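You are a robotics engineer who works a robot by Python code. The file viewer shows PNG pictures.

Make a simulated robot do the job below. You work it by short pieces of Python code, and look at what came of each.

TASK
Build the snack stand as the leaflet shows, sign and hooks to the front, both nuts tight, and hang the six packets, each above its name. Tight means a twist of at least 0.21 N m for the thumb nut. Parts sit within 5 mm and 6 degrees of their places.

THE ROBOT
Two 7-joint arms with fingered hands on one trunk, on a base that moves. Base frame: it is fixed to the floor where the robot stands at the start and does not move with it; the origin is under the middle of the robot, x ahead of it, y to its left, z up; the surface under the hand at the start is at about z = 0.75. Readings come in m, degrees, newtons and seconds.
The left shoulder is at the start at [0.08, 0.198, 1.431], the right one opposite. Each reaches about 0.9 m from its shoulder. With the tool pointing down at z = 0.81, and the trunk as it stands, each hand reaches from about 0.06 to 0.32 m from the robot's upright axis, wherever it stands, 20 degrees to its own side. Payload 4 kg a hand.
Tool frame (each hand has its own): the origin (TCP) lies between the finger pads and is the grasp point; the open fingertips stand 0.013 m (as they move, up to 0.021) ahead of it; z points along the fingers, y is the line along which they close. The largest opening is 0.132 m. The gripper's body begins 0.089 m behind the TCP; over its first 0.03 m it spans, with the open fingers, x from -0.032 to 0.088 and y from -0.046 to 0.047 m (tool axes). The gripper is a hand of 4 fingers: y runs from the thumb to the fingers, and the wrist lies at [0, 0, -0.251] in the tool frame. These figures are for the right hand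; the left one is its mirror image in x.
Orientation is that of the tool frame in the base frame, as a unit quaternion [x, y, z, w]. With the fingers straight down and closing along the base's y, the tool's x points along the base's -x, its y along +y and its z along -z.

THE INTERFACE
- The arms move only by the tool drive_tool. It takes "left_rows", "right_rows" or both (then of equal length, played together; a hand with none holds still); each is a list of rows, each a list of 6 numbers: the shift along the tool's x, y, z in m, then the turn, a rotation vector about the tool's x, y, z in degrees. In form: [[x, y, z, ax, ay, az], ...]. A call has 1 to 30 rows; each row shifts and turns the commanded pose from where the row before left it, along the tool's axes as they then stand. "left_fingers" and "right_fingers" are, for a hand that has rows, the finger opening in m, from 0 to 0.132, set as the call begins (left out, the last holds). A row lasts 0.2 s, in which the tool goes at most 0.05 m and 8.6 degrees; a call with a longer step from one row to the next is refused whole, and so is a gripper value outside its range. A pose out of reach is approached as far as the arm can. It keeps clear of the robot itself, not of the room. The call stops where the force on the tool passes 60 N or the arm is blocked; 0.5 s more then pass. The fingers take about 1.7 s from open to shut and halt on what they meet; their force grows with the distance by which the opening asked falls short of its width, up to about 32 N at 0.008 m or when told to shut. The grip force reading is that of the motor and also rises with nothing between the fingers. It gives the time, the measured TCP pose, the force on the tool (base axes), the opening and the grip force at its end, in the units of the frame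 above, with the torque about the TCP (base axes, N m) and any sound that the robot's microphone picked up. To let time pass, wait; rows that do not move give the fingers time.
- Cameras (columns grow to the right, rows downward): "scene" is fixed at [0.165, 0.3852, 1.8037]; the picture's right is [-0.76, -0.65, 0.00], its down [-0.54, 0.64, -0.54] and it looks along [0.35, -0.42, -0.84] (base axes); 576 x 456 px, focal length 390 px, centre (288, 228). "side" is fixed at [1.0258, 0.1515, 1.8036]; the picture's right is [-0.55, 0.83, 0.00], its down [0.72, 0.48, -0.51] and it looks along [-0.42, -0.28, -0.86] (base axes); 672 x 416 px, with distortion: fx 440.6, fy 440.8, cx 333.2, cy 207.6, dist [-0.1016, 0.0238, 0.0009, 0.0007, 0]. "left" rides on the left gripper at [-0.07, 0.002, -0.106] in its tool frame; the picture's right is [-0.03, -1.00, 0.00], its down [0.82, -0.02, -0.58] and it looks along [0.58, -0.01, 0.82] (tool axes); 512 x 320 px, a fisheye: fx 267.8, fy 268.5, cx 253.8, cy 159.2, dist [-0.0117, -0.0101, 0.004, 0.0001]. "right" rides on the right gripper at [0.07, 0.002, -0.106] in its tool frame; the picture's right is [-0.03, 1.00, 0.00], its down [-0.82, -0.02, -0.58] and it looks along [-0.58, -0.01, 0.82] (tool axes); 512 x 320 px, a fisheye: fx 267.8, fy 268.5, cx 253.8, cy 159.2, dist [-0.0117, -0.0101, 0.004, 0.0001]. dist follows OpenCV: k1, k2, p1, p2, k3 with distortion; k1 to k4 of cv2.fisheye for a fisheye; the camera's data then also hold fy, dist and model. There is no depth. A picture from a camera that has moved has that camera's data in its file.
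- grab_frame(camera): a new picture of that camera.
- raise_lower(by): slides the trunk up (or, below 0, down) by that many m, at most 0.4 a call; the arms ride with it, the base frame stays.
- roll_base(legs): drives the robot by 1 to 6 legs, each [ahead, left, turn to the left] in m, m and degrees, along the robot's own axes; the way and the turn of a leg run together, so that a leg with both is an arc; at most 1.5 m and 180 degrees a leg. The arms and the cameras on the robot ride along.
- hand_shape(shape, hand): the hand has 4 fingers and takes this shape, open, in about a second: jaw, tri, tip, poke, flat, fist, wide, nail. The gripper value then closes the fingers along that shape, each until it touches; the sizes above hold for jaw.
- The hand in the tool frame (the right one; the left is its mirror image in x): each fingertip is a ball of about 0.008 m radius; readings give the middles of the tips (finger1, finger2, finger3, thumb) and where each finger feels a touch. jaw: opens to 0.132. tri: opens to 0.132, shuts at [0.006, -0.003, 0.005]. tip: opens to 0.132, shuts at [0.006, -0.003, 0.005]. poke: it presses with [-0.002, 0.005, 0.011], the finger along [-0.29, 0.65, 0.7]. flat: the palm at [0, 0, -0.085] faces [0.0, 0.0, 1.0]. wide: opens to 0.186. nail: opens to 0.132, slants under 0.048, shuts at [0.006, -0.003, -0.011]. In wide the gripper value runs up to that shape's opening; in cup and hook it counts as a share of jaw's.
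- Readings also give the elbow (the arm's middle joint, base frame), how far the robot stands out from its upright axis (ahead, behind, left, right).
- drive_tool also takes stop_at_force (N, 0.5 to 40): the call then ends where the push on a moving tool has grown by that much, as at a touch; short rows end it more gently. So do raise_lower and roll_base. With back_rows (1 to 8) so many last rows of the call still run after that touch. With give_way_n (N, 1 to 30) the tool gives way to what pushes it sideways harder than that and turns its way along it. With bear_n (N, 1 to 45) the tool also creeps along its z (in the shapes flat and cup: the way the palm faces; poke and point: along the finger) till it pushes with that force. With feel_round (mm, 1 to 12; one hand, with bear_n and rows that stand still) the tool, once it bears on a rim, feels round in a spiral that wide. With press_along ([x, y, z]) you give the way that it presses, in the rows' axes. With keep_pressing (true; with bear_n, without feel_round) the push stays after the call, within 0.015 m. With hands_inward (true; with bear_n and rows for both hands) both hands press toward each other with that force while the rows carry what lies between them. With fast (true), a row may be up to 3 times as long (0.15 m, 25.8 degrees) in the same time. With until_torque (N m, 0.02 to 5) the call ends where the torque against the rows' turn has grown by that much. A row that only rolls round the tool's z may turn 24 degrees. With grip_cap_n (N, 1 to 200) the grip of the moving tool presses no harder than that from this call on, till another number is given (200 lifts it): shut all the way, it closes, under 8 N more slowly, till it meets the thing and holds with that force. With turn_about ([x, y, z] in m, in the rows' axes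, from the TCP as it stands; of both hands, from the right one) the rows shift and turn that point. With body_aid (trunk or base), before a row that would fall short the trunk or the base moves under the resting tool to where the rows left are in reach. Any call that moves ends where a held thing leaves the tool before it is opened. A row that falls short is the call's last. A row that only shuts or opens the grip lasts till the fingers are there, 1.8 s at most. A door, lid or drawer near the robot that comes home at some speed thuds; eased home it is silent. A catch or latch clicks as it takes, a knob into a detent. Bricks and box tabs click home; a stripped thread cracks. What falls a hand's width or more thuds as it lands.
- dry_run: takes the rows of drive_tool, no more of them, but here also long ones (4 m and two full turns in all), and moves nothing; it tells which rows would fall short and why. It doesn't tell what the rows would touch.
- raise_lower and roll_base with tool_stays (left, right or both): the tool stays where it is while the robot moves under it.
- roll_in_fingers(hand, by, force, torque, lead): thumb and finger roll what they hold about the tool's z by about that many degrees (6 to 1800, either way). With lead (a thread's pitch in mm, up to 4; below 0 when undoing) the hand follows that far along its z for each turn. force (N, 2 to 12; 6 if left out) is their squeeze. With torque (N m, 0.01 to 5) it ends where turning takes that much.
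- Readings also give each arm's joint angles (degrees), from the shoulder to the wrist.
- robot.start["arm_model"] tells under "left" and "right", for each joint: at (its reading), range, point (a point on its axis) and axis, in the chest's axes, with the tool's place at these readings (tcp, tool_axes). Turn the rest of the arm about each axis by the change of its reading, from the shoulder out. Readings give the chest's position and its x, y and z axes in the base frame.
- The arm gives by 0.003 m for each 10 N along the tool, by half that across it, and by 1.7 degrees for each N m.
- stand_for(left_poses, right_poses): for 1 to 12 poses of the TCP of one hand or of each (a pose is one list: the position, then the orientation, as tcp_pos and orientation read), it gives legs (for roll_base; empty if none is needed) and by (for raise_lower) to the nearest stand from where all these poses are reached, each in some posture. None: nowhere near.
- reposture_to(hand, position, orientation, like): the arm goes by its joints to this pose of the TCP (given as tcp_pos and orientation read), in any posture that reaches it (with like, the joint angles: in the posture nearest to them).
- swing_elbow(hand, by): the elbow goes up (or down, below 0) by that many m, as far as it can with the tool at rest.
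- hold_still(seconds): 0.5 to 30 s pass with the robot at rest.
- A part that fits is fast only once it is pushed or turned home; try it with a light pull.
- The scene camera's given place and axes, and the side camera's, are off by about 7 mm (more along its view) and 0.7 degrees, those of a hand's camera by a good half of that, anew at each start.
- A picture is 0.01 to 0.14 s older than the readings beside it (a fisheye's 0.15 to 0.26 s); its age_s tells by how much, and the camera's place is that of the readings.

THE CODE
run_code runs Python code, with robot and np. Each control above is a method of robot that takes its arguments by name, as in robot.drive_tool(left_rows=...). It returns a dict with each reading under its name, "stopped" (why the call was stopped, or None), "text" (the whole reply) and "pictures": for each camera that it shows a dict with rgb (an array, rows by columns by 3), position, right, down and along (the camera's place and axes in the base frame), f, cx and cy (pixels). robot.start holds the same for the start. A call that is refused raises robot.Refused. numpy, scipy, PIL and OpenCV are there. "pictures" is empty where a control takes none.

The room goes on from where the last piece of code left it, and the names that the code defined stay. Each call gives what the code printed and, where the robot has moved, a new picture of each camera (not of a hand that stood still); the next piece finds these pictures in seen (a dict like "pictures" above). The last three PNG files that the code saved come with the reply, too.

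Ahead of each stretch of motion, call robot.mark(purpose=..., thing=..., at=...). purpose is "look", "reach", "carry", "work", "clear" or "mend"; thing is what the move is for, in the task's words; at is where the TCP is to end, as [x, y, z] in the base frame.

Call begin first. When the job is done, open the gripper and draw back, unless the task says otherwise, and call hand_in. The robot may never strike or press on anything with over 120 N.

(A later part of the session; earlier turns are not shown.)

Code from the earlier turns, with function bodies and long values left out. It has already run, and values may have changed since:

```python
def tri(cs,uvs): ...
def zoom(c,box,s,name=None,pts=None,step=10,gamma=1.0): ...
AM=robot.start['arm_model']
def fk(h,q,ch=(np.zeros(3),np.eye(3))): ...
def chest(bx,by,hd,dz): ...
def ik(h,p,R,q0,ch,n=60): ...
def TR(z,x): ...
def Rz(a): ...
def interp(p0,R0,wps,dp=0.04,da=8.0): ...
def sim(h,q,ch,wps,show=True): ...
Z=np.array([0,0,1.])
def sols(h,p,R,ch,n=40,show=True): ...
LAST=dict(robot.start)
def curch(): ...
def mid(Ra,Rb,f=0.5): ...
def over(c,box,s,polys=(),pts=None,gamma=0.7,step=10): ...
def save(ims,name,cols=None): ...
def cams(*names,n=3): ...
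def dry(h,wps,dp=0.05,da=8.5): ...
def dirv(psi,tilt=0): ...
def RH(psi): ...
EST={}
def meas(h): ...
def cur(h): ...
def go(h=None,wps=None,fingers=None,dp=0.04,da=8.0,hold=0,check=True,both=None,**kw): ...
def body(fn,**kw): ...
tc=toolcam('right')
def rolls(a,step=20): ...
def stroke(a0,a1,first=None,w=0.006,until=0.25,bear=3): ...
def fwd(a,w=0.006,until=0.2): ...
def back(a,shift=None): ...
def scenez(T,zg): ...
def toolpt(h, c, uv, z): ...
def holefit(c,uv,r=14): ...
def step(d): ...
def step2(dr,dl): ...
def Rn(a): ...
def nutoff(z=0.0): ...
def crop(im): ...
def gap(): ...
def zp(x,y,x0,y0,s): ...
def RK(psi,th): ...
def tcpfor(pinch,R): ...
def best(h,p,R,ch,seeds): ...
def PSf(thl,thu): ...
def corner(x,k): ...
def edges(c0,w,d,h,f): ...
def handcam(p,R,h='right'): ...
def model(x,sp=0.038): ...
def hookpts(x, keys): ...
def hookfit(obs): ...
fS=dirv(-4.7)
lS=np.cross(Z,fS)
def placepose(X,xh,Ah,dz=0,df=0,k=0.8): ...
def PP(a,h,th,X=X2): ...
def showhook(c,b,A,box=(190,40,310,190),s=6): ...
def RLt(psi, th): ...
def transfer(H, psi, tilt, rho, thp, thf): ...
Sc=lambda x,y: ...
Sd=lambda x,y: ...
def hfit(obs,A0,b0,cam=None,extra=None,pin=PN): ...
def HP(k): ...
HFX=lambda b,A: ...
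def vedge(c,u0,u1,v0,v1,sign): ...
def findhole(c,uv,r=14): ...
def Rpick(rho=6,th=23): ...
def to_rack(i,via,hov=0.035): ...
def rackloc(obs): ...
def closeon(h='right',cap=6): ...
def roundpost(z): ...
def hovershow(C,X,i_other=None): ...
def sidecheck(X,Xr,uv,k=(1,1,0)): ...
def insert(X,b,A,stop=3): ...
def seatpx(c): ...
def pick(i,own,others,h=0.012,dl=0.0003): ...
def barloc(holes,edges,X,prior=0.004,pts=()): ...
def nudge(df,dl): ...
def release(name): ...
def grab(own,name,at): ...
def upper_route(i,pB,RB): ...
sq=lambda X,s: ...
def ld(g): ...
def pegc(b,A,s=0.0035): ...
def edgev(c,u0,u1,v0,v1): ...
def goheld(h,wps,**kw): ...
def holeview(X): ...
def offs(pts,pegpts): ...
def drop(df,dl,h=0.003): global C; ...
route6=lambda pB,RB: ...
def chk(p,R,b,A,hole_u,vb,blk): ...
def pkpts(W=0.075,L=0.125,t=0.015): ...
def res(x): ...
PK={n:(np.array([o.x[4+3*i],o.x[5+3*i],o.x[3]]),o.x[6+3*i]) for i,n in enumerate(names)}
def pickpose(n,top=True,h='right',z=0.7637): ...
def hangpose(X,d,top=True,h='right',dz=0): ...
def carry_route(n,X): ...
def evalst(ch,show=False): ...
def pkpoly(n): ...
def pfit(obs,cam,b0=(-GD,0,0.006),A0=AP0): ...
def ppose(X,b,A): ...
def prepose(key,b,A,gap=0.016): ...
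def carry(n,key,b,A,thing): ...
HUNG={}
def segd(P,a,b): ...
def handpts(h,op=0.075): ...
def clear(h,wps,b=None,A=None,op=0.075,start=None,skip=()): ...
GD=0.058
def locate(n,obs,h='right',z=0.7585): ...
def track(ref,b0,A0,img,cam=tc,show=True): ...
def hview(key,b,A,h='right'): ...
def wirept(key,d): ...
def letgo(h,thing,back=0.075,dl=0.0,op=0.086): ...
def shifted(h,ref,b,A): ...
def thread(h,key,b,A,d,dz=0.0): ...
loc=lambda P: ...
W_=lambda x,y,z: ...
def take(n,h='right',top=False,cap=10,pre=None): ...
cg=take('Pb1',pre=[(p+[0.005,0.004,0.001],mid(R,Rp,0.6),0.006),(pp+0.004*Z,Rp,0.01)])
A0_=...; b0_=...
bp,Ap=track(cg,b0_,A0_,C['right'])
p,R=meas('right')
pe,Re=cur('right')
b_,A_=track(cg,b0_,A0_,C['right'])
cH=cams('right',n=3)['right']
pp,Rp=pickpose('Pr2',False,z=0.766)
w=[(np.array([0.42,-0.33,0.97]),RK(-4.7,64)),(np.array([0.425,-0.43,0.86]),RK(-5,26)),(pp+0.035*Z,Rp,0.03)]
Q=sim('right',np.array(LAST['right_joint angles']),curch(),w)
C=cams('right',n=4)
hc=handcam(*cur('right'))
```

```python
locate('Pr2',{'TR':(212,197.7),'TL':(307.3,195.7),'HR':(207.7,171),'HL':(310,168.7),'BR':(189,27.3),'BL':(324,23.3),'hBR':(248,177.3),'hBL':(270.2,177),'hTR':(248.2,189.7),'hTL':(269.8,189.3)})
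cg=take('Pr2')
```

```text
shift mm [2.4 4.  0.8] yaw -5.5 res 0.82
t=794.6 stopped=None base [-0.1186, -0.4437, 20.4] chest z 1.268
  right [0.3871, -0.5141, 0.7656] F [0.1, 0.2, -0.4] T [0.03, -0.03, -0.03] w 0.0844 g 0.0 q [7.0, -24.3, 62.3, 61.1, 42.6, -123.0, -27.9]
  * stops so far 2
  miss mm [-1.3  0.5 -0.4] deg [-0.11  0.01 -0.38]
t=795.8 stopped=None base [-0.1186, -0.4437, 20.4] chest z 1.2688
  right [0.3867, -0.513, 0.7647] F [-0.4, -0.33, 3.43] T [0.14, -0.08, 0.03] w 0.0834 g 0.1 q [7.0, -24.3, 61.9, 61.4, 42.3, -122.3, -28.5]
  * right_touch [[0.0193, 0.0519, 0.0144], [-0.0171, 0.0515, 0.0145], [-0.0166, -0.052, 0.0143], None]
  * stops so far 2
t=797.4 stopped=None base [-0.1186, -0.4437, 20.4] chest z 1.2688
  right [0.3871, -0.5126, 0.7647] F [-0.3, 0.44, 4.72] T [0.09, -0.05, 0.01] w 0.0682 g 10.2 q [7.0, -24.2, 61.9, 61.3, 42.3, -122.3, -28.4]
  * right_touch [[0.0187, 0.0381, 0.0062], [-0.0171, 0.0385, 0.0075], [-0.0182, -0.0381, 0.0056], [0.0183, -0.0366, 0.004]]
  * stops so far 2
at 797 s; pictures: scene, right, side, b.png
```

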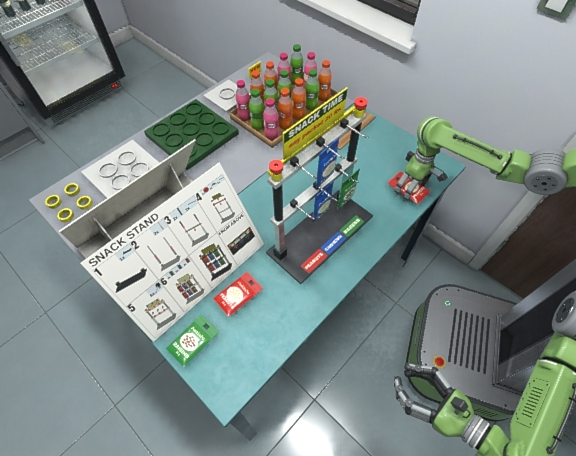

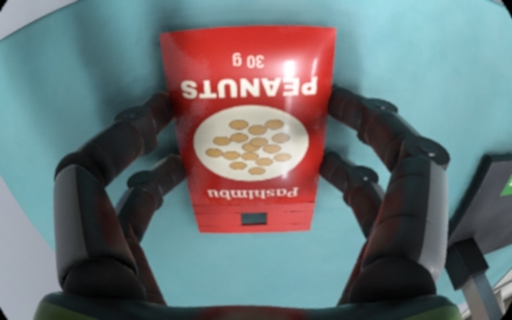

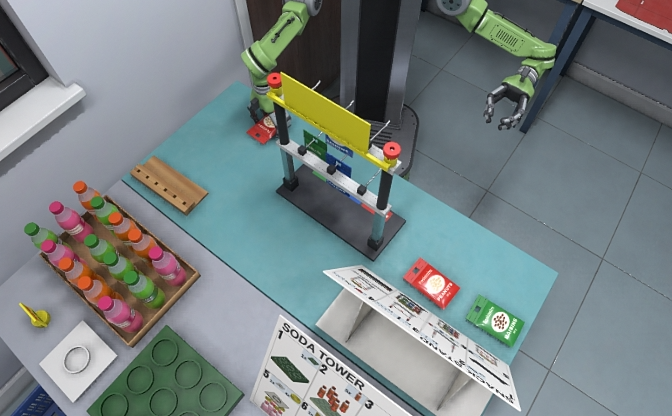

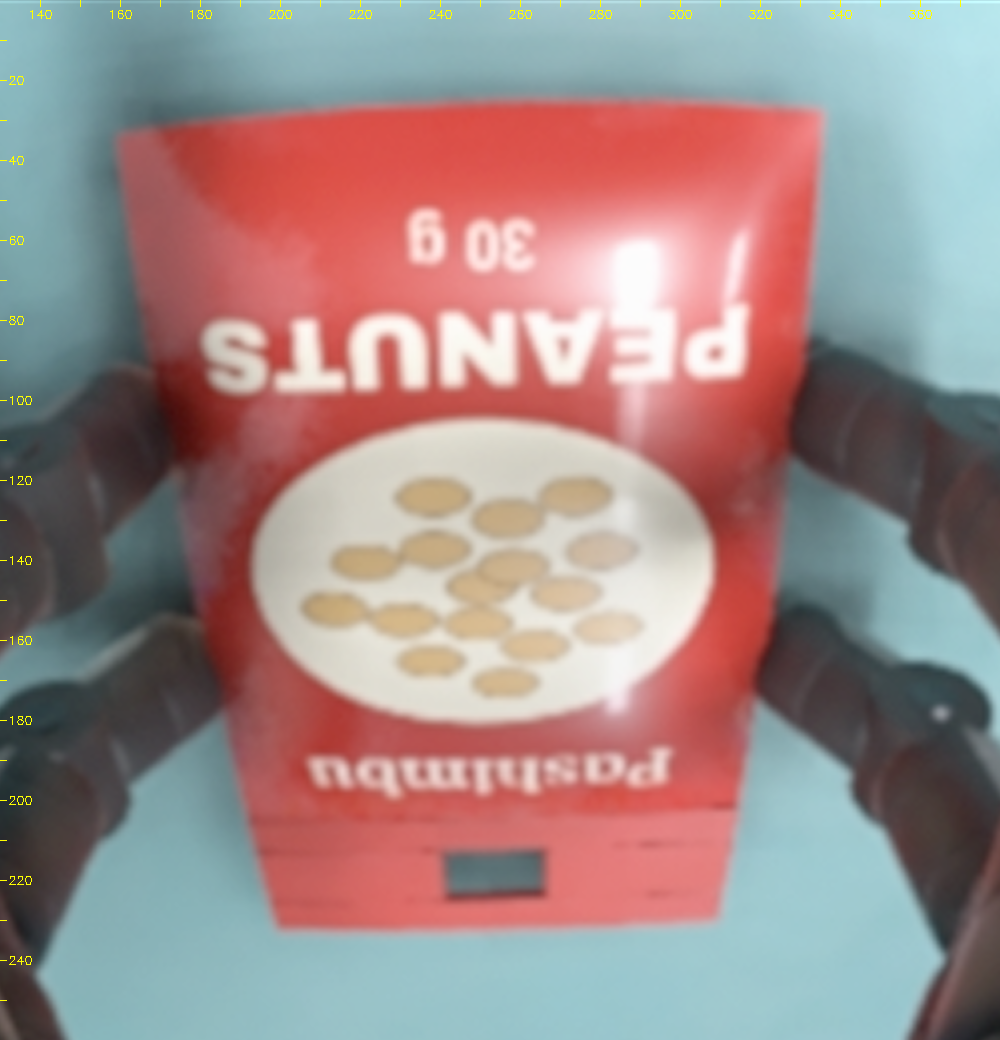

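```python
b0_,A0_=pfit({'TR':(199.3,232),'TL':(309.7,229.7),'HR':(192.3,205.3),'HL':(314.5,201.7),'BR':(159,33),'BL':(336.5,27),'hBR':(240.7,212.6),'hBL':(266.7,212.2),'hTR':(241.3,224.8),'hTL':(266.6,224.2)},tc,(-GD,0,0.006))
ph,Rh=prepose('U1',b0_,A0_); p,R=cur('right')
robot.mark(purpose='carry',thing='red PEANUTS packet',at=[float(v) for v in ppose(wirept('U1',0.047),b0_,A0_)[0]])
w=[(p+0.016*Z,R,0.007),(np.array([0.425,-0.49,0.808]),RK(-5,20),0.014),(np.array([0.44,-0.43,0.865]),RK(-4.7,42),0.021),(np.array([0.412,-0.335,0.97]),RK(-4.7,68),0.027),(np.array([0.42,-0.22,1.05]),RK(-4.7,82),0.028),(ph-0.025*fS-0.035*lS-0.005*Z,RK(-4.7,88),0.028),(ph,Rh,0.014)]
Q=sim('right',np.array(LAST['right_joint angles']),curch(),w+[ppose(wirept('U1',0.047),b0_,A0_)]); clear('right',w,b0_,A0_); t_=dry('right',w+[ppose(wirept('U1',0.047),b0_,A0_)]); print(t_[:200]); assert t_.startswith('every')
r=goheld('right',w[:2],da=6); assert r['stopped'] is None and not shifted('right',cg,b0_,A0_)
r=goheld('right',w[2:],da=6)
C=cams('right','scene','side',n=5); bp,Ap=track(cg,b0_,A0_,C['right']); hview('U1',bp,Ap)
```

```text
hole in tool mm [-57.2   0.5   4.5] rot [0.6 0.6 0.2] res 0.47
[ 0.387 -0.513  0.779] [   7  -25   64   61   44 -125  -27] err 0.000 elbow [ 0.09 -0.58  1.01]
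[ 0.425 -0.49   0.808] [   0  -29   59   76   25 -106  -32] err 0.000 elbow [ 0.06 -0.59  0.99]
[ 0.44  -0.43   0.865] [-16 -32  55  87   0 -91 -23] err 0.000 elbow [ 0.03 -0.59  0.99]
[ 0.412 -0.335  0.97 ] [-41 -27  52  87 -32 -93  -2] err 0.000 elbow [ 0.04 -0.58  0.98]
[ 0.42 -0.22  1.05] [-49  -4  47  69 -48 -94   4] err 0.000 elbow [ 0.07 -0.48  1.  ]
[ 0.434 -0.116  1.074] [-52  22  34  46 -57 -93  14] err 0.000 elbow [ 0.09 -0.39  1.05]
[ 0.462 -0.083  1.079] [-50  34  26  36 -63 -89  20] err 0.000 elbow [ 0.11 -0.36  1.08]
[ 0.504 -0.087  1.074] [-46  39  22  32 -65 -84  21] err 0.000 elbow [ 0.13 -0.35  1.09]
   wire U1 (np.float64(0.011), [0.462, -0.083, 1.079])
   wire U2 (np.float64(0.032), [0.425, -0.182, 1.059])
   wire U3 (np.float64(0.036), [0.42, -0.22, 1.05])
   wire L3 (np.float64(0.036), [0.413, -0.32, 0.981])
every row is in reach
right fingertips at the last pose, as now bent (base frame): [[0.513, -0.046, 1.054], [0.513, -0.046, 1.09], [0.507, -0.131, 1.09], [0.507, -0.131, 1.054]]
t=799.2 stopped=None base [-0.1186, -0.4437, 20.4] chest z 1.2678
  right [0.4268, -0.4908, 0.8065] F [0.3, -0.4, -0.4] T [0.03, 0.02, -0.01] w 0.0681 g 10.3 q [0.3, -29.4, 59.7, 75.6, 26.0, -107.0, -31.7]
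  * right_touch [[0.0174, 0.0372, 0.0056], [-0.0179, 0.0366, 0.005], [-0.0177, -0.0365, 0.0053], [0.018, -0.0369, 0.0037]]
  * stops so far 2
  miss mm [ 1.8 -0.8 -1.5] deg [-0.02  0.64 -0.01]
   moved mm [-0.02 -0.07  0.06] deg [ 0.09 -0.06 -0.02]
t=804.7 stopped=None base [-0.1186, -0.4437, 20.4] chest z 1.2671
  right [0.4613, -0.0837, 1.075] F [0.2, -0.4, 0.0] T [0.0, -0.03, -0.01] w 0.0682 g 9.8 q [-50.6, 33.4, 26.7, 36.9, -61.9, -89.7, 19.2]
  * right_touch [[0.0178, 0.0363, 0.0048], [-0.0173, 0.0368, 0.0052], [-0.0179, -0.0367, 0.0051], [0.0178, -0.0367, 0.0032]]
  * stops so far 2
  miss mm [-0.6 -0.5 -4.1] deg [0.03 0.54 0.03]
   moved mm [ 0.08 -0.14  0.27] deg [0.22 0.29 0.03]
hole - tip (f,l,z) mm [-15.5  -0.7  -4.2]
at 805 s; pictures: scene, right, side, b.png
```

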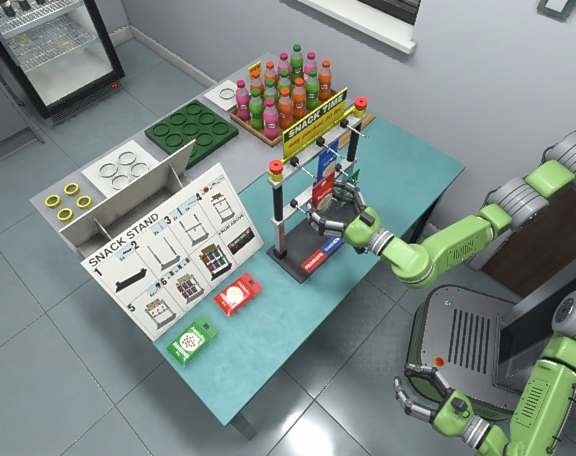

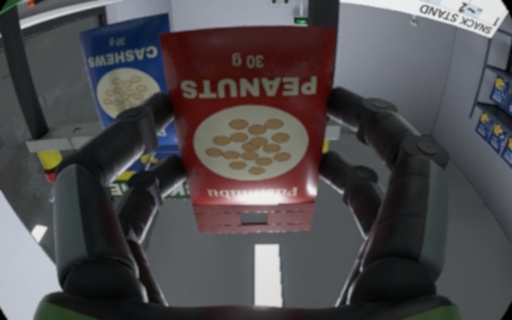

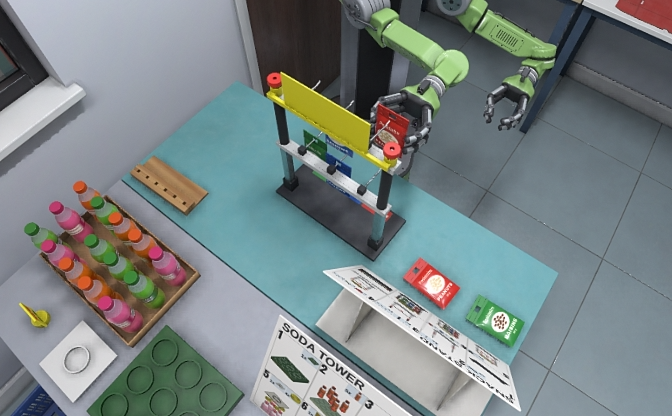

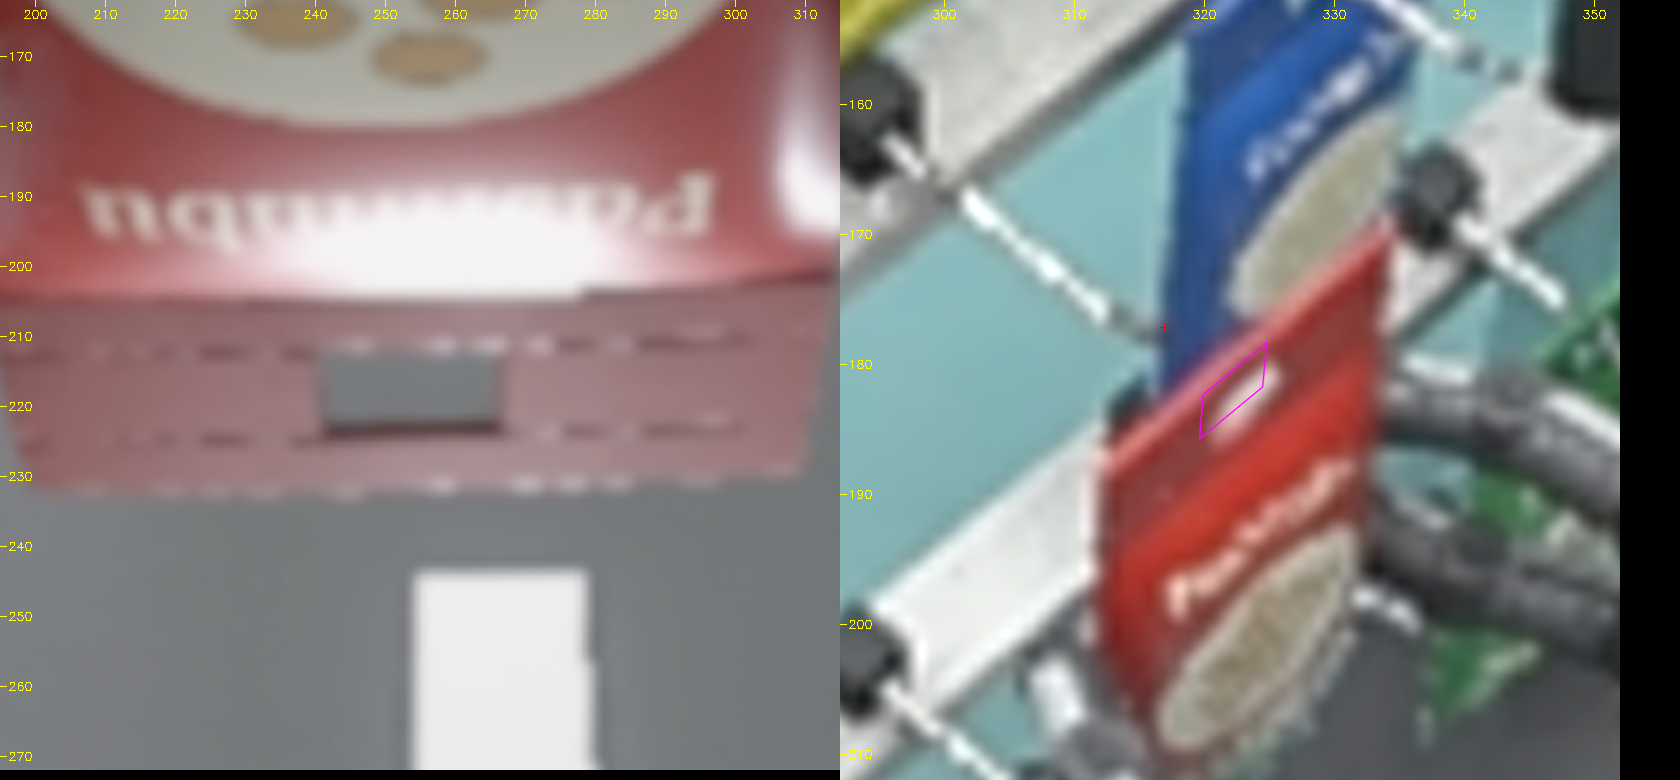

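```python
p,R=meas('right'); pe,Re=cur('right'); EST['right']=(0.75*p+0.25*pe,Re)
r=thread('right','U1',bp,Ap,0.046)
C=cams('right','scene','side',n=5); b_,A_=track(cg,b0_,A0_,C['right']); hview('U1',b_,A_)
```

```text
t=808.3 stopped=None base [-0.1186, -0.4437, 20.4] chest z 1.2671
  right [0.5038, -0.0892, 1.0721] F [0.5, -0.2, -1.4] T [-0.02, 0.02, 0.02] w 0.0682 g 10.1 q [-46.3, 37.1, 23.6, 33.7, -65.3, -83.5, 19.4]
  * right_touch [[0.0175, 0.0377, 0.0052], [-0.0179, 0.0374, 0.0054], [-0.0178, -0.0367, 0.0042], [0.0182, -0.0372, 0.0034]]
  * stops so far 2
  miss mm [-0.6 -1.9 -0.2] deg [-0.27  0.03  0.45]
   moved mm [ 0.08 -0.13  0.26] deg [0.24 0.29 0.03]
hole - tip (f,l,z) mm [26.5 -2.3 -7. ]
at 808 s; pictures: scene, right, side, b.png
```

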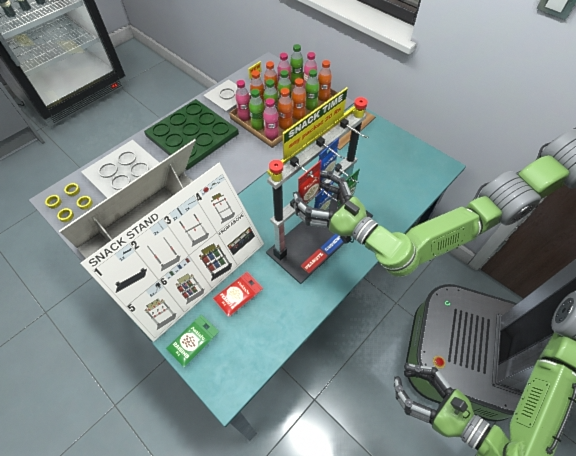

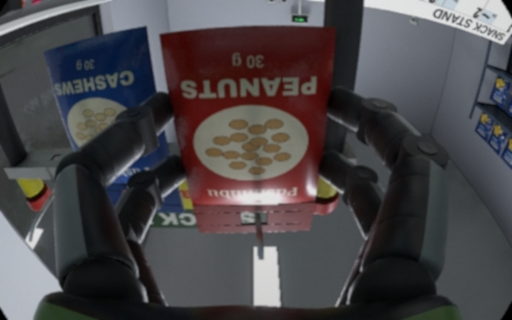

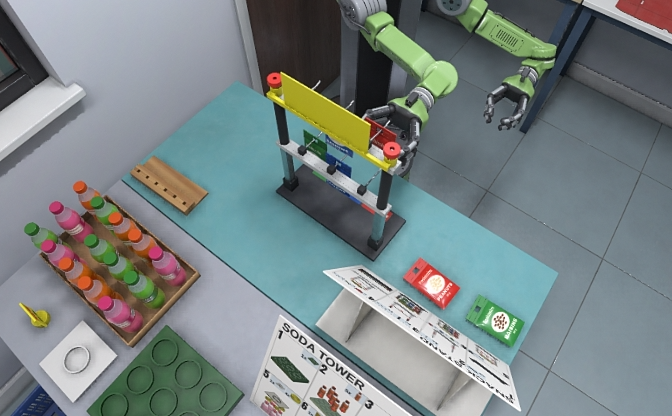

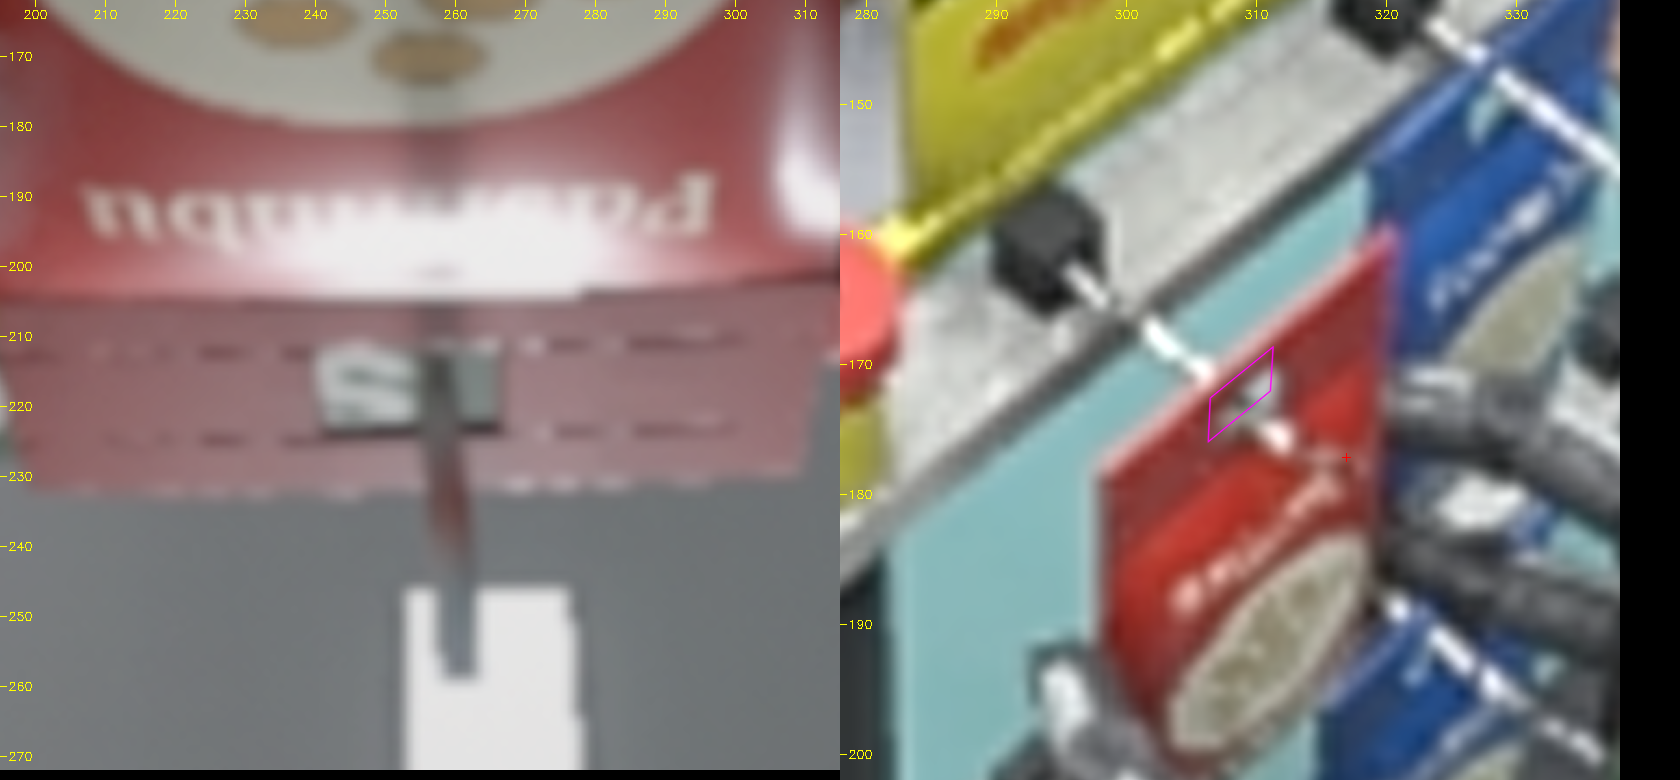

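```python
p,R=cur('right'); r=go('right',[(p+0.0022*lS,R)])
r=letgo('right','red PEANUTS packet',back=0.065,op=0.085)
HUNG['U1']=wirept('U1',0.046)-0.005*Z
cH=cams('right',n=3)['right']; save([over(cH,(90,0,360,230),3.5,gamma=0.7,step=20)],'c.png')
def RLb(psi,th):
    f=dirv(psi); t=np.radians(th); return TR(f*np.sin(t)-Z*np.cos(t), f*np.cos(t)+Z*np.sin(t))
APL=np.array([[1.,0,0],[0,-1,0],[0,0,-1]]).T; bL=np.array([GD,0,0.0048])
def lroute(n,key,b,A,p=None):
    pp,Rp=pickpose(n,False,'left',z=0.764); ph,Rh=prepose(key,b,A); yaw=PK[n][1]
    if p is not None: pp=p
    w=[(pp+0.016*Z,Rp,0.007),(pp+[-0.03,-0.005,0.04],RLb(yaw+25,8),0.012)]
    if key=='L1': w+=[(np.array([0.485,0.12,0.83]),RLb(-35,28),0.02),(np.array([0.44,0.03,0.875]),RLb(-10,58),0.024),(ph-0.028*fS+0.035*lS-0.008*Z,RLb(-4.7,84),0.024)]
    else: w+=[(np.array([0.485,0.20,0.84]),RLb(-35,25),0.022),(np.array([0.44,0.04,0.92]),RLb(-10,55),0.028),(np.array([0.42,-0.10,1.02]),RLb(-4.7,78),0.028),(ph-0.028*fS+0.04*lS-0.006*Z,RLb(-4.7,87),0.028)]
    return w+[(ph,Rh,0.014)]
def evalL(ch,show=False):
    worst=99
    for n,key in (('Pr1','L1'),('Pg1','U3')):
        pp,Rp=pickpose(n,False,'left',z=0.764); s,q=best('left',pp,Rp,ch,[[0,15,45,32,37,-112,-140]])
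        if q is None: return -99
        w=lroute(n,key,bL,APL)+[ppose(wirept(key,0.046),bL,APL)]; Q=[q]
        for p,R in interp(pp,Rp,[x[:2] for x in w],0.07,15):
            q,e=ik('left',p,R,q,ch,n=15)
            if e>1e-3: return -50
            Q.append(q)
        Q=np.array(Q); m=AM['left']; mg=np.minimum(Q-m['lo'],m['hi']-Q); back=(45+Q[:,1]+np.maximum(0,-Q[:,0])*0.6).min()
        sc=min(mg[:,3:].min(),mg[:,:3].min()+10,back,np.abs(Q[:,5]).min()-20); worst=min(worst,sc)
        if show: print(n,np.round(Q.min(0)),np.round(Q.max(0)),round(sc,1))
    return worst
ch=chest(-0.11,0.11,-20,-0.16)
for n in ('Pr1','Pg1'): sols('left',*pickpose(n,False,'left'),ch,n=25)
for k in ('L1','U3'): sols('left',*ppose(wirept(k,0.046),bL,APL),ch,n=25)
out_=[(round(float(evalL(chest(bx,by,hd,-0.16))),1),bx,by,hd) for bx in (-0.04,-0.08,-0.12) for by in (0.0,0.05,0.10,0.15) for hd in (-20,-10,0)]
print(sorted(out_,reverse=True)[:12])
```

```text
t=808.8 stopped=None base [-0.1186, -0.4437, 20.4] chest z 1.2671
  right [0.5043, -0.0864, 1.074] F [1.2, 0.2, 0.3] T [0.0, 0.0, -0.02] w 0.0682 g 9.6 q [-46.4, 38.0, 23.0, 33.1, -65.4, -83.6, 19.8]
  * right_touch [[0.0175, 0.0371, 0.0042], [-0.0181, 0.0371, 0.0044], [-0.0188, -0.0367, 0.0056], [0.018, -0.0368, 0.0039]]
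  * stops so far 2
  miss mm [-0.1 -0.7  1.7] deg [-0.18  0.1  -0.01]
t=810.7 stopped=None base [-0.1186, -0.4437, 20.4] chest z 1.2671
  right [0.439, -0.0822, 1.0733] F [-0.7, 0.0, 0.0] T [0.0, 0.05, -0.03] w 0.0824 g 0.1 q [-52.6, 31.4, 27.1, 38.8, -61.9, -91.5, 19.6]
  * stops so far 2
  miss mm [-0.5 -0.5  2.5] deg [-0.05  0.07  0.08]
left [0.573 0.146 0.764] [[7, 35, 39, 2, 153, 91, -22], [7, 40, 3, 48, 36, -111, -139]]
left [0.572 0.322 0.764] [[26, 30, 20, 40, 144, 111, -43], [25, 27, 41, 14, 30, -99, -157]]
left [ 0.504 -0.088  0.91 ] [[-37, 22, -22, 90, 74, 61, 164], [-37, -11, 68, 13, -87, -64, 41], [-37, -11, 70, 10, 57, 64, -172]]
left [ 0.489 -0.263  1.074] [[-48, 45, -8, 67, 75, 76, 144], [-48, 33, 19, 48, -64, -75, 10]]
[(12.9, -0.04, 0.1, 0), (11.7, -0.08, 0.15, -10), (11.3, -0.08, 0.05, 0), (7.4, -0.12, 0.15, -20), (7.1, -0.04, 0.15, -10), (5.3, -0.08, 0.1, -10), (4.6, -0.04, 0.05, 0), (1.2, -0.12, 0.05, -10), (0.1, -0.08, 0.0, 0), (0.0, -0.08, 0.1, 0), (-1.1, -0.12, 0.1, -20), (-1.5, -0.08, 0.15, -20)]
at 811 s; pictures: scene, right, side, c.png
```

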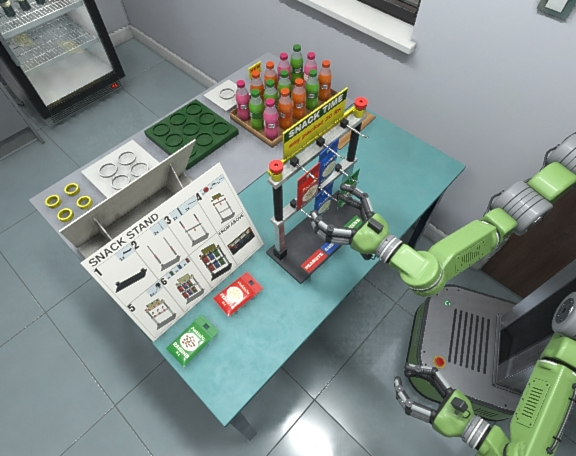

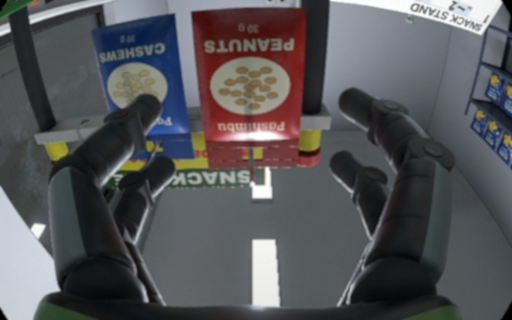

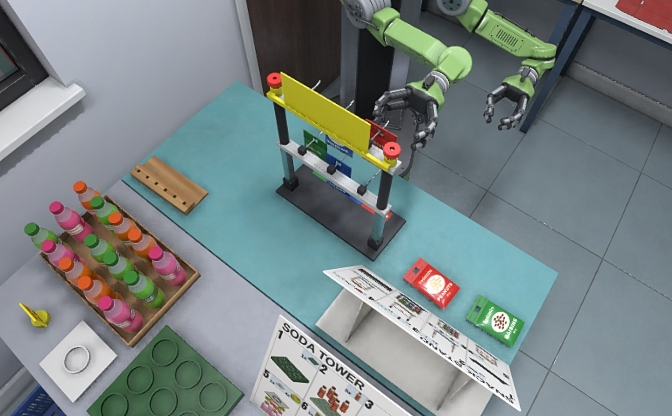

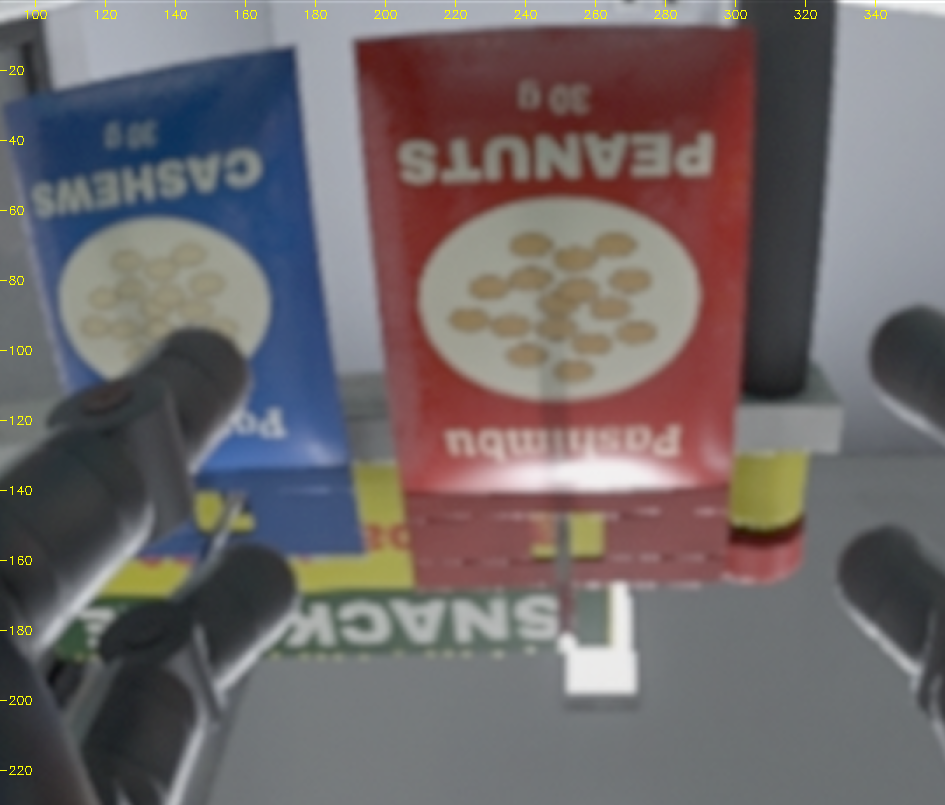

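```python
C=cams('scene','side',n=4)
save([zoom(C['scene'],(70,150,280,350),4.5,step=10),zoom(C['side'],(310,255,540,416),4,step=10)],'b.png')
print(evalL(chest(-0.05,0.10,0,-0.16),True)); print(evalL(chest(-0.08,0.15,-10,-0.16),True)); print(evalL(chest(-0.06,0.13,-5,-0.19),True))
```

```text
Pr1 [ -64.  -41.   24.   21.  -79. -108. -142.] [-14.  37.  73.  72.  42. -63.  27.] 18.6
Pg1 [ -74.  -45.   28.   22.  -69. -113. -151.] [  6.  39.  76.  76.  47. -72.  21.] 14.9
14.882323879025058
Pr1 [ -57.  -37.   21.   19.  -79. -106. -139.] [ -7.  41.  73.  66.  40. -65.  31.] 16.7
Pg1 [ -65.  -41.    7.   14.  -72. -113. -147.] [ 12.  60.  75.  73.  46. -75.  32.] 11.7
11.69581337825605
Pr1 [ -61.  -41.   32.   22.  -75. -113. -136.] [-11.  34.  77.  70.  43. -66.  24.] 19.6
Pg1 [ -70.  -45.   25.   17.  -68. -119. -145.] [  8.  47.  81.  75.  49. -77.  22.] 13.0
12.950390137365353
at 811 s; pictures: b.png
```

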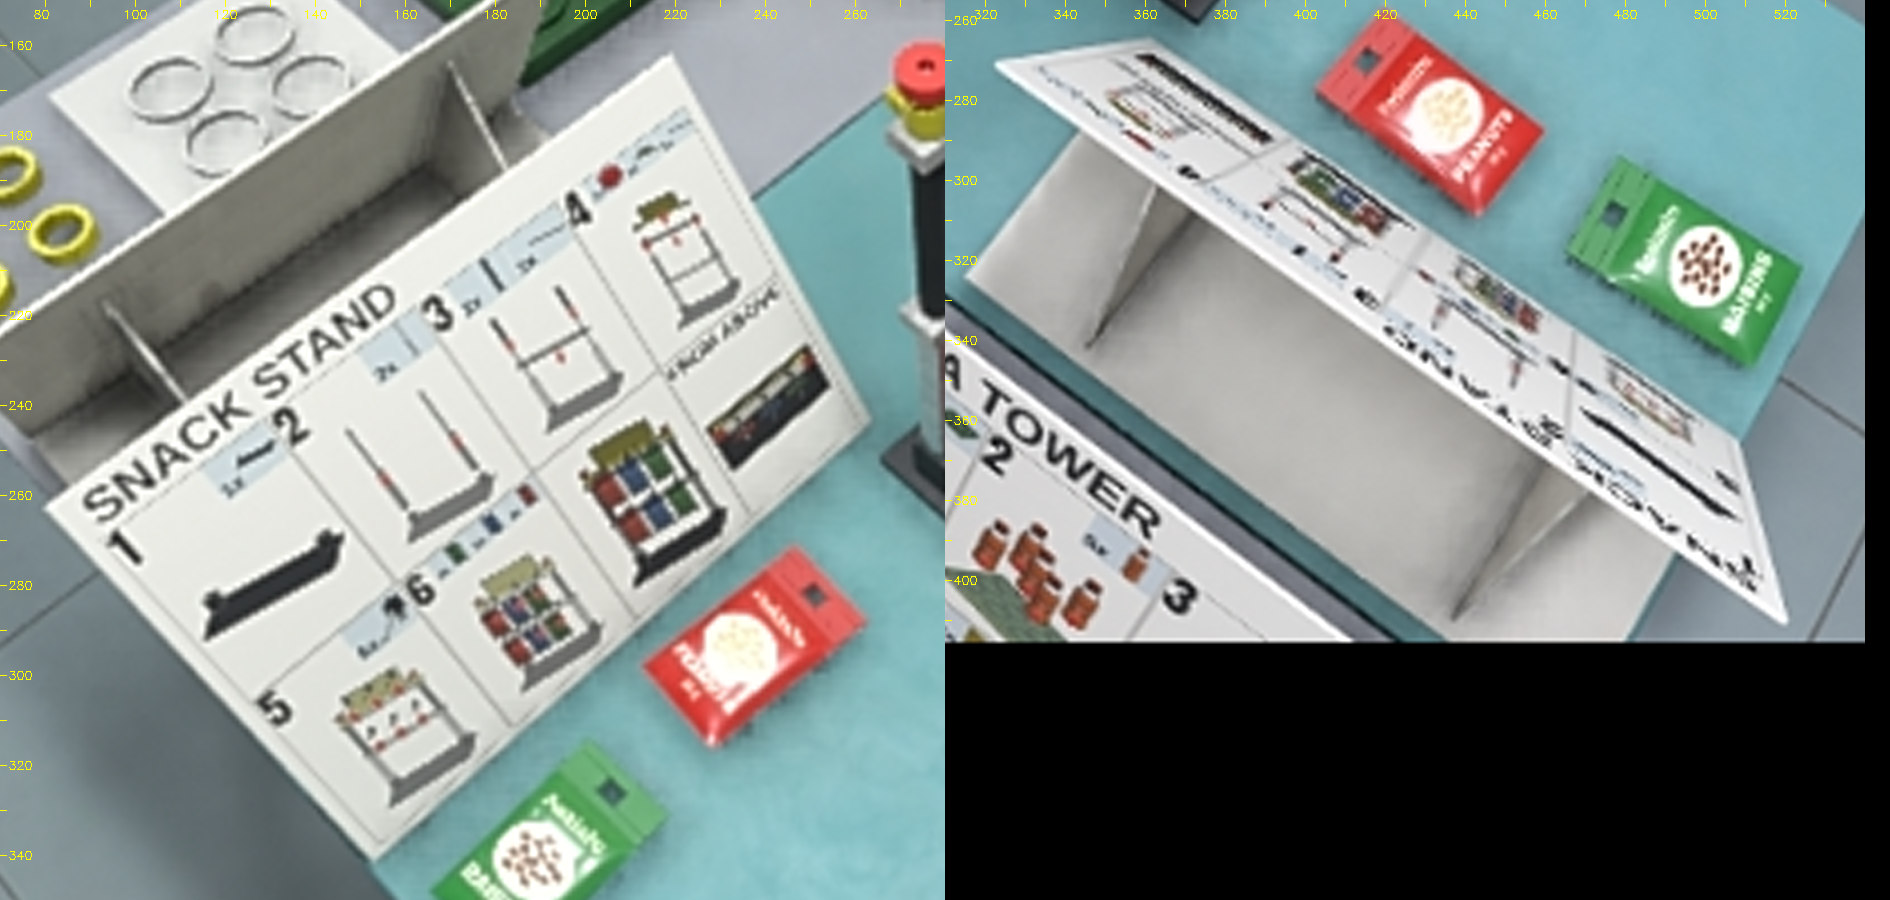

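```python
LF=[tri([C['scene'],C['side']],[a,b])[0] for a,b in (((263.5,244.5),(362.5,264.5)),((153,341),(508.5,365)),((219,162),(322.5,270.5)),((80.5,263),(521,411)))]
print(np.round(LF,4)); LF=np.array(LF); nL=np.cross(LF[1]-LF[0],LF[2]-LF[0]); nL/=np.linalg.norm(nL); nL*=-np.sign(nL[0]); print(nL)
def leafclear(h,wps,start,op=0.083):
    H=handpts(h,op); H[:20,3]=0.0115; best_=(9,)
    for p,R in interp(*start,[w[:2] for w in wps],0.01,3):
        d=(H[:,:3]@R.T+p-LF[0])@nL-H[:,3]; i=d.argmin()
        if d[i]<best_[0]: best_=(round(d[i],4),np.round(p,3).tolist(),H[i].tolist())
    return best_
for n,key in (('Pr1','L1'),('Pg1','U3')):
    pp,Rp=pickpose(n,False,'left',z=0.764); w=lroute(n,key,bL,APL); print(n,leafclear('left',w,(pp,Rp))); clear('left',w,bL,APL,start=(pp,Rp))
chN=chest(-0.06,0.11,-3,-0.16); print(evalL(chN,True))
ql=np.array(LAST['left_joint angles']); pp,Rp=pickpose('Pr1',False,'left',z=0.766); pH=pp+[-0.004,0,0.035]
q1,e=ik('left',pH,Rp,[-10,25,35,32,37,-112,-135],chN); print(np.round(q1),e)
for s in np.linspace(0,1,7):
    t,Rt,ps,ax=fk('left',ql+s*(q1-ql),chN); print(np.round(t,3),np.round(Rt[:,2],2),np.round(Rt[:,0],2))
```

```text
[[ 0.6242 -0.0322  0.7537]
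 [ 0.6511  0.3845  0.7553]
 [ 0.7763 -0.0443  1.0129]
 [ 0.8011  0.3763  1.0113]]
[-0.86023904  0.05346098  0.50708059]
Pr1 (np.float64(0.0054), [0.573, 0.146, 0.772], [-0.018, -0.0595, -0.012, 0.0115])
   wire L1 (np.float64(0.011), [0.461, -0.084, 0.915])
   packet U1 0.00 (np.float64(0.045), [0.461, -0.084, 0.915])
   wire L2 (np.float64(0.046), [0.461, -0.084, 0.915])
   packet L2 0.03 (np.float64(0.046), [0.461, -0.084, 0.915])
Pg1 (np.float64(0.0162), [0.572, 0.322, 0.772], [0.018, -0.0595, -0.012, 0.0115])
   wire U3 (np.float64(0.011), [0.446, -0.26, 1.078])
   wire U2 (np.float64(0.036), [0.422, -0.208, 1.068])
   wire L1 (np.float64(0.036), [0.43, -0.03, 0.97])
   packet U1 0.03 (np.float64(0.038), [0.433, -0.007, 0.953])
Pr1 [ -61.  -40.   24.   20.  -79. -108. -141.] [-11.  38.  73.  71.  42. -64.  28.] 18.3
Pg1 [ -71.  -44.   26.   21.  -69. -113. -150.] [  8.  42.  76.  76.  47. -73.  23.] 14.0
14.031040522229251
[ -13.   33.   30.   28.   36. -110. -136.] 6.506668611700226e-05
[0.338 0.5   0.881] [ 0.85 -0.45 -0.26] [-0.23  0.12 -0.97]
[0.379 0.454 0.83 ] [ 0.63 -0.62 -0.46] [ 0.02  0.6  -0.8 ]
[0.417 0.411 0.79 ] [ 0.38 -0.67 -0.64] [ 0.5   0.73 -0.47]
[0.456 0.365 0.766] [ 0.14 -0.6  -0.79] [ 0.91  0.39 -0.13]
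[0.498 0.31  0.759] [-0.02 -0.43 -0.9 ] [ 0.96 -0.25  0.1 ]
[0.539 0.238 0.77 ] [-0.07 -0.21 -0.98] [ 0.55 -0.82  0.14]
[0.569 0.146 0.801] [ 0. -0. -1.] [-0.14 -0.99 -0.  ]
at 811 s; pictures: none, as the robot has not moved
```

```python
w=[(np.array([0.41,-0.22,1.04]),RK(-4.7,78)),(np.array([0.41,-0.36,0.96]),RK(-4.7,55)),(np.array([0.44,-0.50,0.87]),RK(-8,18)),(np.array([0.41,-0.70,0.86]),RK(-20,0))]
Q=sim('right',np.array(LAST['right_joint angles']),curch(),w); clear('right',w,op=0.085); print(np.round(np.array(Q)[:,:2]).tolist())
robot.mark(purpose='clear',thing='snack stand',at=[0.41,-0.70,0.86])
r=go('right',w,dp=0.045); assert r['stopped'] is None
bx,by,hd=LAST['robot x, y, heading']; tgt=(-0.065,0.12,-5.0); D=np.radians(tgt[2]-hd)
V=np.array([[np.sin(D)/D,-(1-np.cos(D))/D],[(1-np.cos(D))/D,np.sin(D)/D]]); leg=np.linalg.solve(V,(Rz(hd).T@np.array([tgt[0]-bx,tgt[1]-by,0]))[:2]); print(leg)
pr=Rz(hd).T@(np.array(LAST['right_tcp_pos'])-[bx,by,0]); pl=Rz(hd).T@(np.array(LAST['left_tcp_pos'])-[bx,by,0])
for s in (0.25,0.5,0.75,1):
    d=D*s; Vs=np.array([[np.sin(d)/d,-(1-np.cos(d))/d],[(1-np.cos(d))/d,np.sin(d)/d]]); c_=np.array([bx,by,0])+Rz(hd)@np.r_[Vs@leg*s,0]; Rr_=Rz(hd+np.degrees(d))
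    print(np.round(c_,2),'front',np.round((c_+Rr_@[0.275,-0.25,0])[0],2),np.round((c_+Rr_@[0.275,0.25,0])[0],2),'right',np.round(c_+Rr_@pr,2),'left',np.round(c_+Rr_@pl,2))
```

```text
[ 0.41 -0.22  1.04] [-50  -5  49  69 -43 -98   4] err 0.000 elbow [ 0.07 -0.48  1.  ]
[ 0.41 -0.36  0.96] [ -34  -30   59   90  -13 -102   -8] err 0.000 elbow [ 0.04 -0.58  0.99]
[ 0.44 -0.5   0.87] [   3  -26   67   74   34 -122  -24] err 0.000 elbow [ 0.09 -0.58  1.01]
[ 0.41 -0.7   0.86] [  35  -20   74   56   56 -142  -29] err 0.000 elbow [ 0.12 -0.62  1.04]
   wire L3 (np.float64(0.035), [0.41, -0.319, 0.984])
   packet L3 -0.03 (np.float64(0.045), [0.41, -0.344, 0.969])
   packet U1 0.03 (np.float64(0.049), [0.437, -0.091, 1.069])
   packet L3 0.00 (np.float64(0.052), [0.41, -0.327, 0.979])
[[-52.0, 20.0], [-52.0, 11.0], [-51.0, 3.0], [-50.0, -5.0], [-48.0, -11.0], [-46.0, -16.0], [-43.0, -21.0], [-39.0, -26.0], [-34.0, -30.0], [-27.0, -32.0], [-20.0, -33.0], [-12.0, -32.0], [-4.0, -30.0], [3.0, -26.0], [8.0, -28.0], [14.0, -28.0], [20.0, -27.0], [25.0, -26.0], [30.0, -24.0], [35.0, -20.0]]
t=815.5 stopped=None base [-0.1186, -0.4437, 20.4] chest z 1.2683
  right [0.41, -0.6972, 0.8574] F [0.1, -1.0, -0.4] T [0.0, -0.01, 0.03] w 0.0824 g 0.0 q [34.7, -21.9, 75.3, 56.3, 55.0, -141.4, -29.3]
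  * stops so far 2
  miss mm [ 0.   2.8 -2.6] deg [ 0.02  0.11 -0.04]
[0.12970421 0.55597709]
[-0.13 -0.3   0.  ] front 0.2 0.08 right [ 0.37 -0.61  0.86] left [0.14 0.19 0.88]
[-0.12 -0.16  0.  ] front 0.18 0.12 right [ 0.34 -0.52  0.86] left [0.2  0.3  0.88]
[-0.1  -0.02  0.  ] front 0.18 0.17 right [ 0.32 -0.43  0.86] left [0.27 0.4  0.88]
[-0.06  0.12  0.  ] front 0.19 0.23 right [ 0.3  -0.34  0.86] left [0.35 0.49 0.88]
at 816 s; pictures: scene, right, side
```

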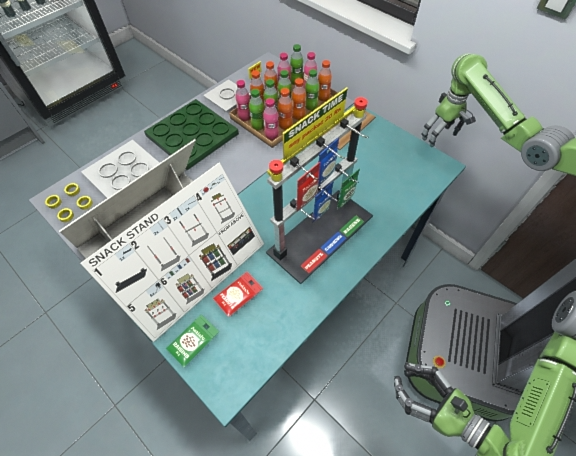

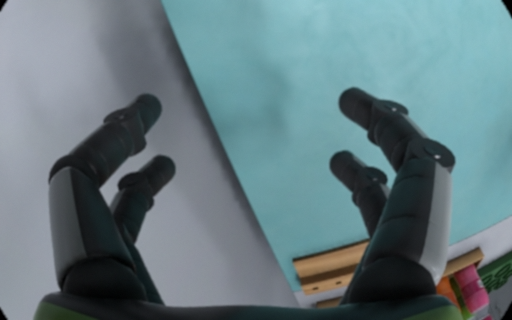

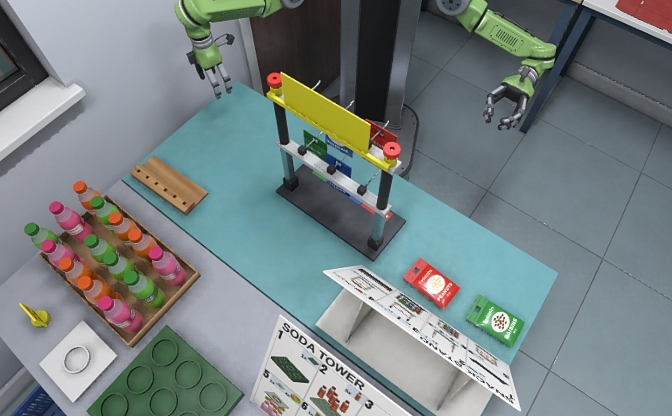

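```python
pp,Rp=pickpose('Pr1',False,'left',z=0.766)
robot.mark(purpose='reach',thing='red PEANUTS packet',at=[float(v) for v in pp])
r=body('roll_base',legs=[[float(leg[0]),float(leg[1]),float(np.degrees(D))]])
ch=curch(); print(evalL(ch,True))
ql=np.array(LAST['left_joint angles']); qr=np.array(LAST['right_joint angles']); pH=pp+[-0.003,0,0.035]
q1,e=ik('left',pH,Rp,[-10,25,35,32,37,-112,-135],ch); print(np.round(q1),e)
wl=[]
for s,z in ((0.25,0.885),(0.5,0.875),(0.75,0.85)):
    t,Rt,_,_=fk('left',ql+s*(q1-ql),ch); wl.append((np.r_[t[:2],z],Rt))
wl[2]=(np.array([0.53,0.215,0.85]),wl[2][1]); wl+=[(pH+[-0.012,0.01,0.02],mid(wl[2][1],Rp,0.8),0.03),(pH,Rp,0.015)]
Q=sim('left',ql,ch,wl); print(leafclear('left',wl,cur('left')))
wr=[]
for s in (0.33,0.66,1):
    t,Rt,_,_=fk('right',qr+s*(np.array([88,-10,66,50,52,-136,-29])-qr),ch); wr.append((t,Rt))
Q=sim('right',qr,ch,wr)
```

```text
t=819.0 stopped=None base [-0.0615, 0.1118, -5.1] chest z 1.2677
  left [0.3507, 0.486, 0.8769] F [-0.1, 0.5, 0.1] T [-0.01, -0.04, -0.02] w 0.0219 g 0.0 q [76.0, -40.8, 87.7, 28.9, 113.0, -119.3, 23.9]
  right [0.3012, -0.3449, 0.8576] F [0.5, 0.4, -1.0] T [-0.01, -0.02, 0.01] w 0.0824 g 0.1 q [34.8, -21.9, 75.4, 56.2, 55.0, -141.4, -29.3]
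  * stops so far 2
Pr1 [ -60.  -41.   27.   22.  -78. -109. -140.] [ -9.  35.  73.  73.  42. -64.  27.] 19.7
Pg1 [ -70.  -46.   28.   22.  -69. -114. -150.] [ 10.  40.  76.  77.  47. -74.  22.] 11.3
11.256434209179464
[ -11.   31.   32.   29.   37. -112. -135.] 2.1847888864014574e-05
[0.405 0.421 0.885] [  54  -29   84   37  101 -128    0] err 0.000 elbow [0.08 0.36 1.05]
[0.46  0.355 0.875] [  32  -10   71   40   91 -138  -31] err 0.000 elbow [0.16 0.37 1.05]
[0.53  0.215 0.85 ] [   4   15   45   44   69 -135  -71] err 0.000 elbow [0.24 0.3  1.05]
[0.558 0.156 0.821] [  -9   31   23   46   49 -127 -116] err 0.000 elbow [0.27 0.24 1.05]
[0.57  0.146 0.801] [ -11   35   16   45   40 -119 -131] err 0.000 elbow [0.27 0.23 1.05]
(np.float64(0.0227), [0.57, 0.146, 0.801], [-0.018, -0.0595, -0.012, 0.0115])
[ 0.218 -0.432  0.851] [  52  -18   73   54   54 -139  -29] err 0.000 elbow [ 0.06 -0.18  1.04]
[ 0.11  -0.493  0.843] [  70  -14   70   52   53 -137  -29] err 0.000 elbow [ 0.03 -0.2   1.04]
[-0.02  -0.52   0.836] [  88  -10   67   49   52 -135  -29] err 0.000 elbow [-0.01 -0.22  1.04]
at 819 s; pictures: scene, right, left, side
```

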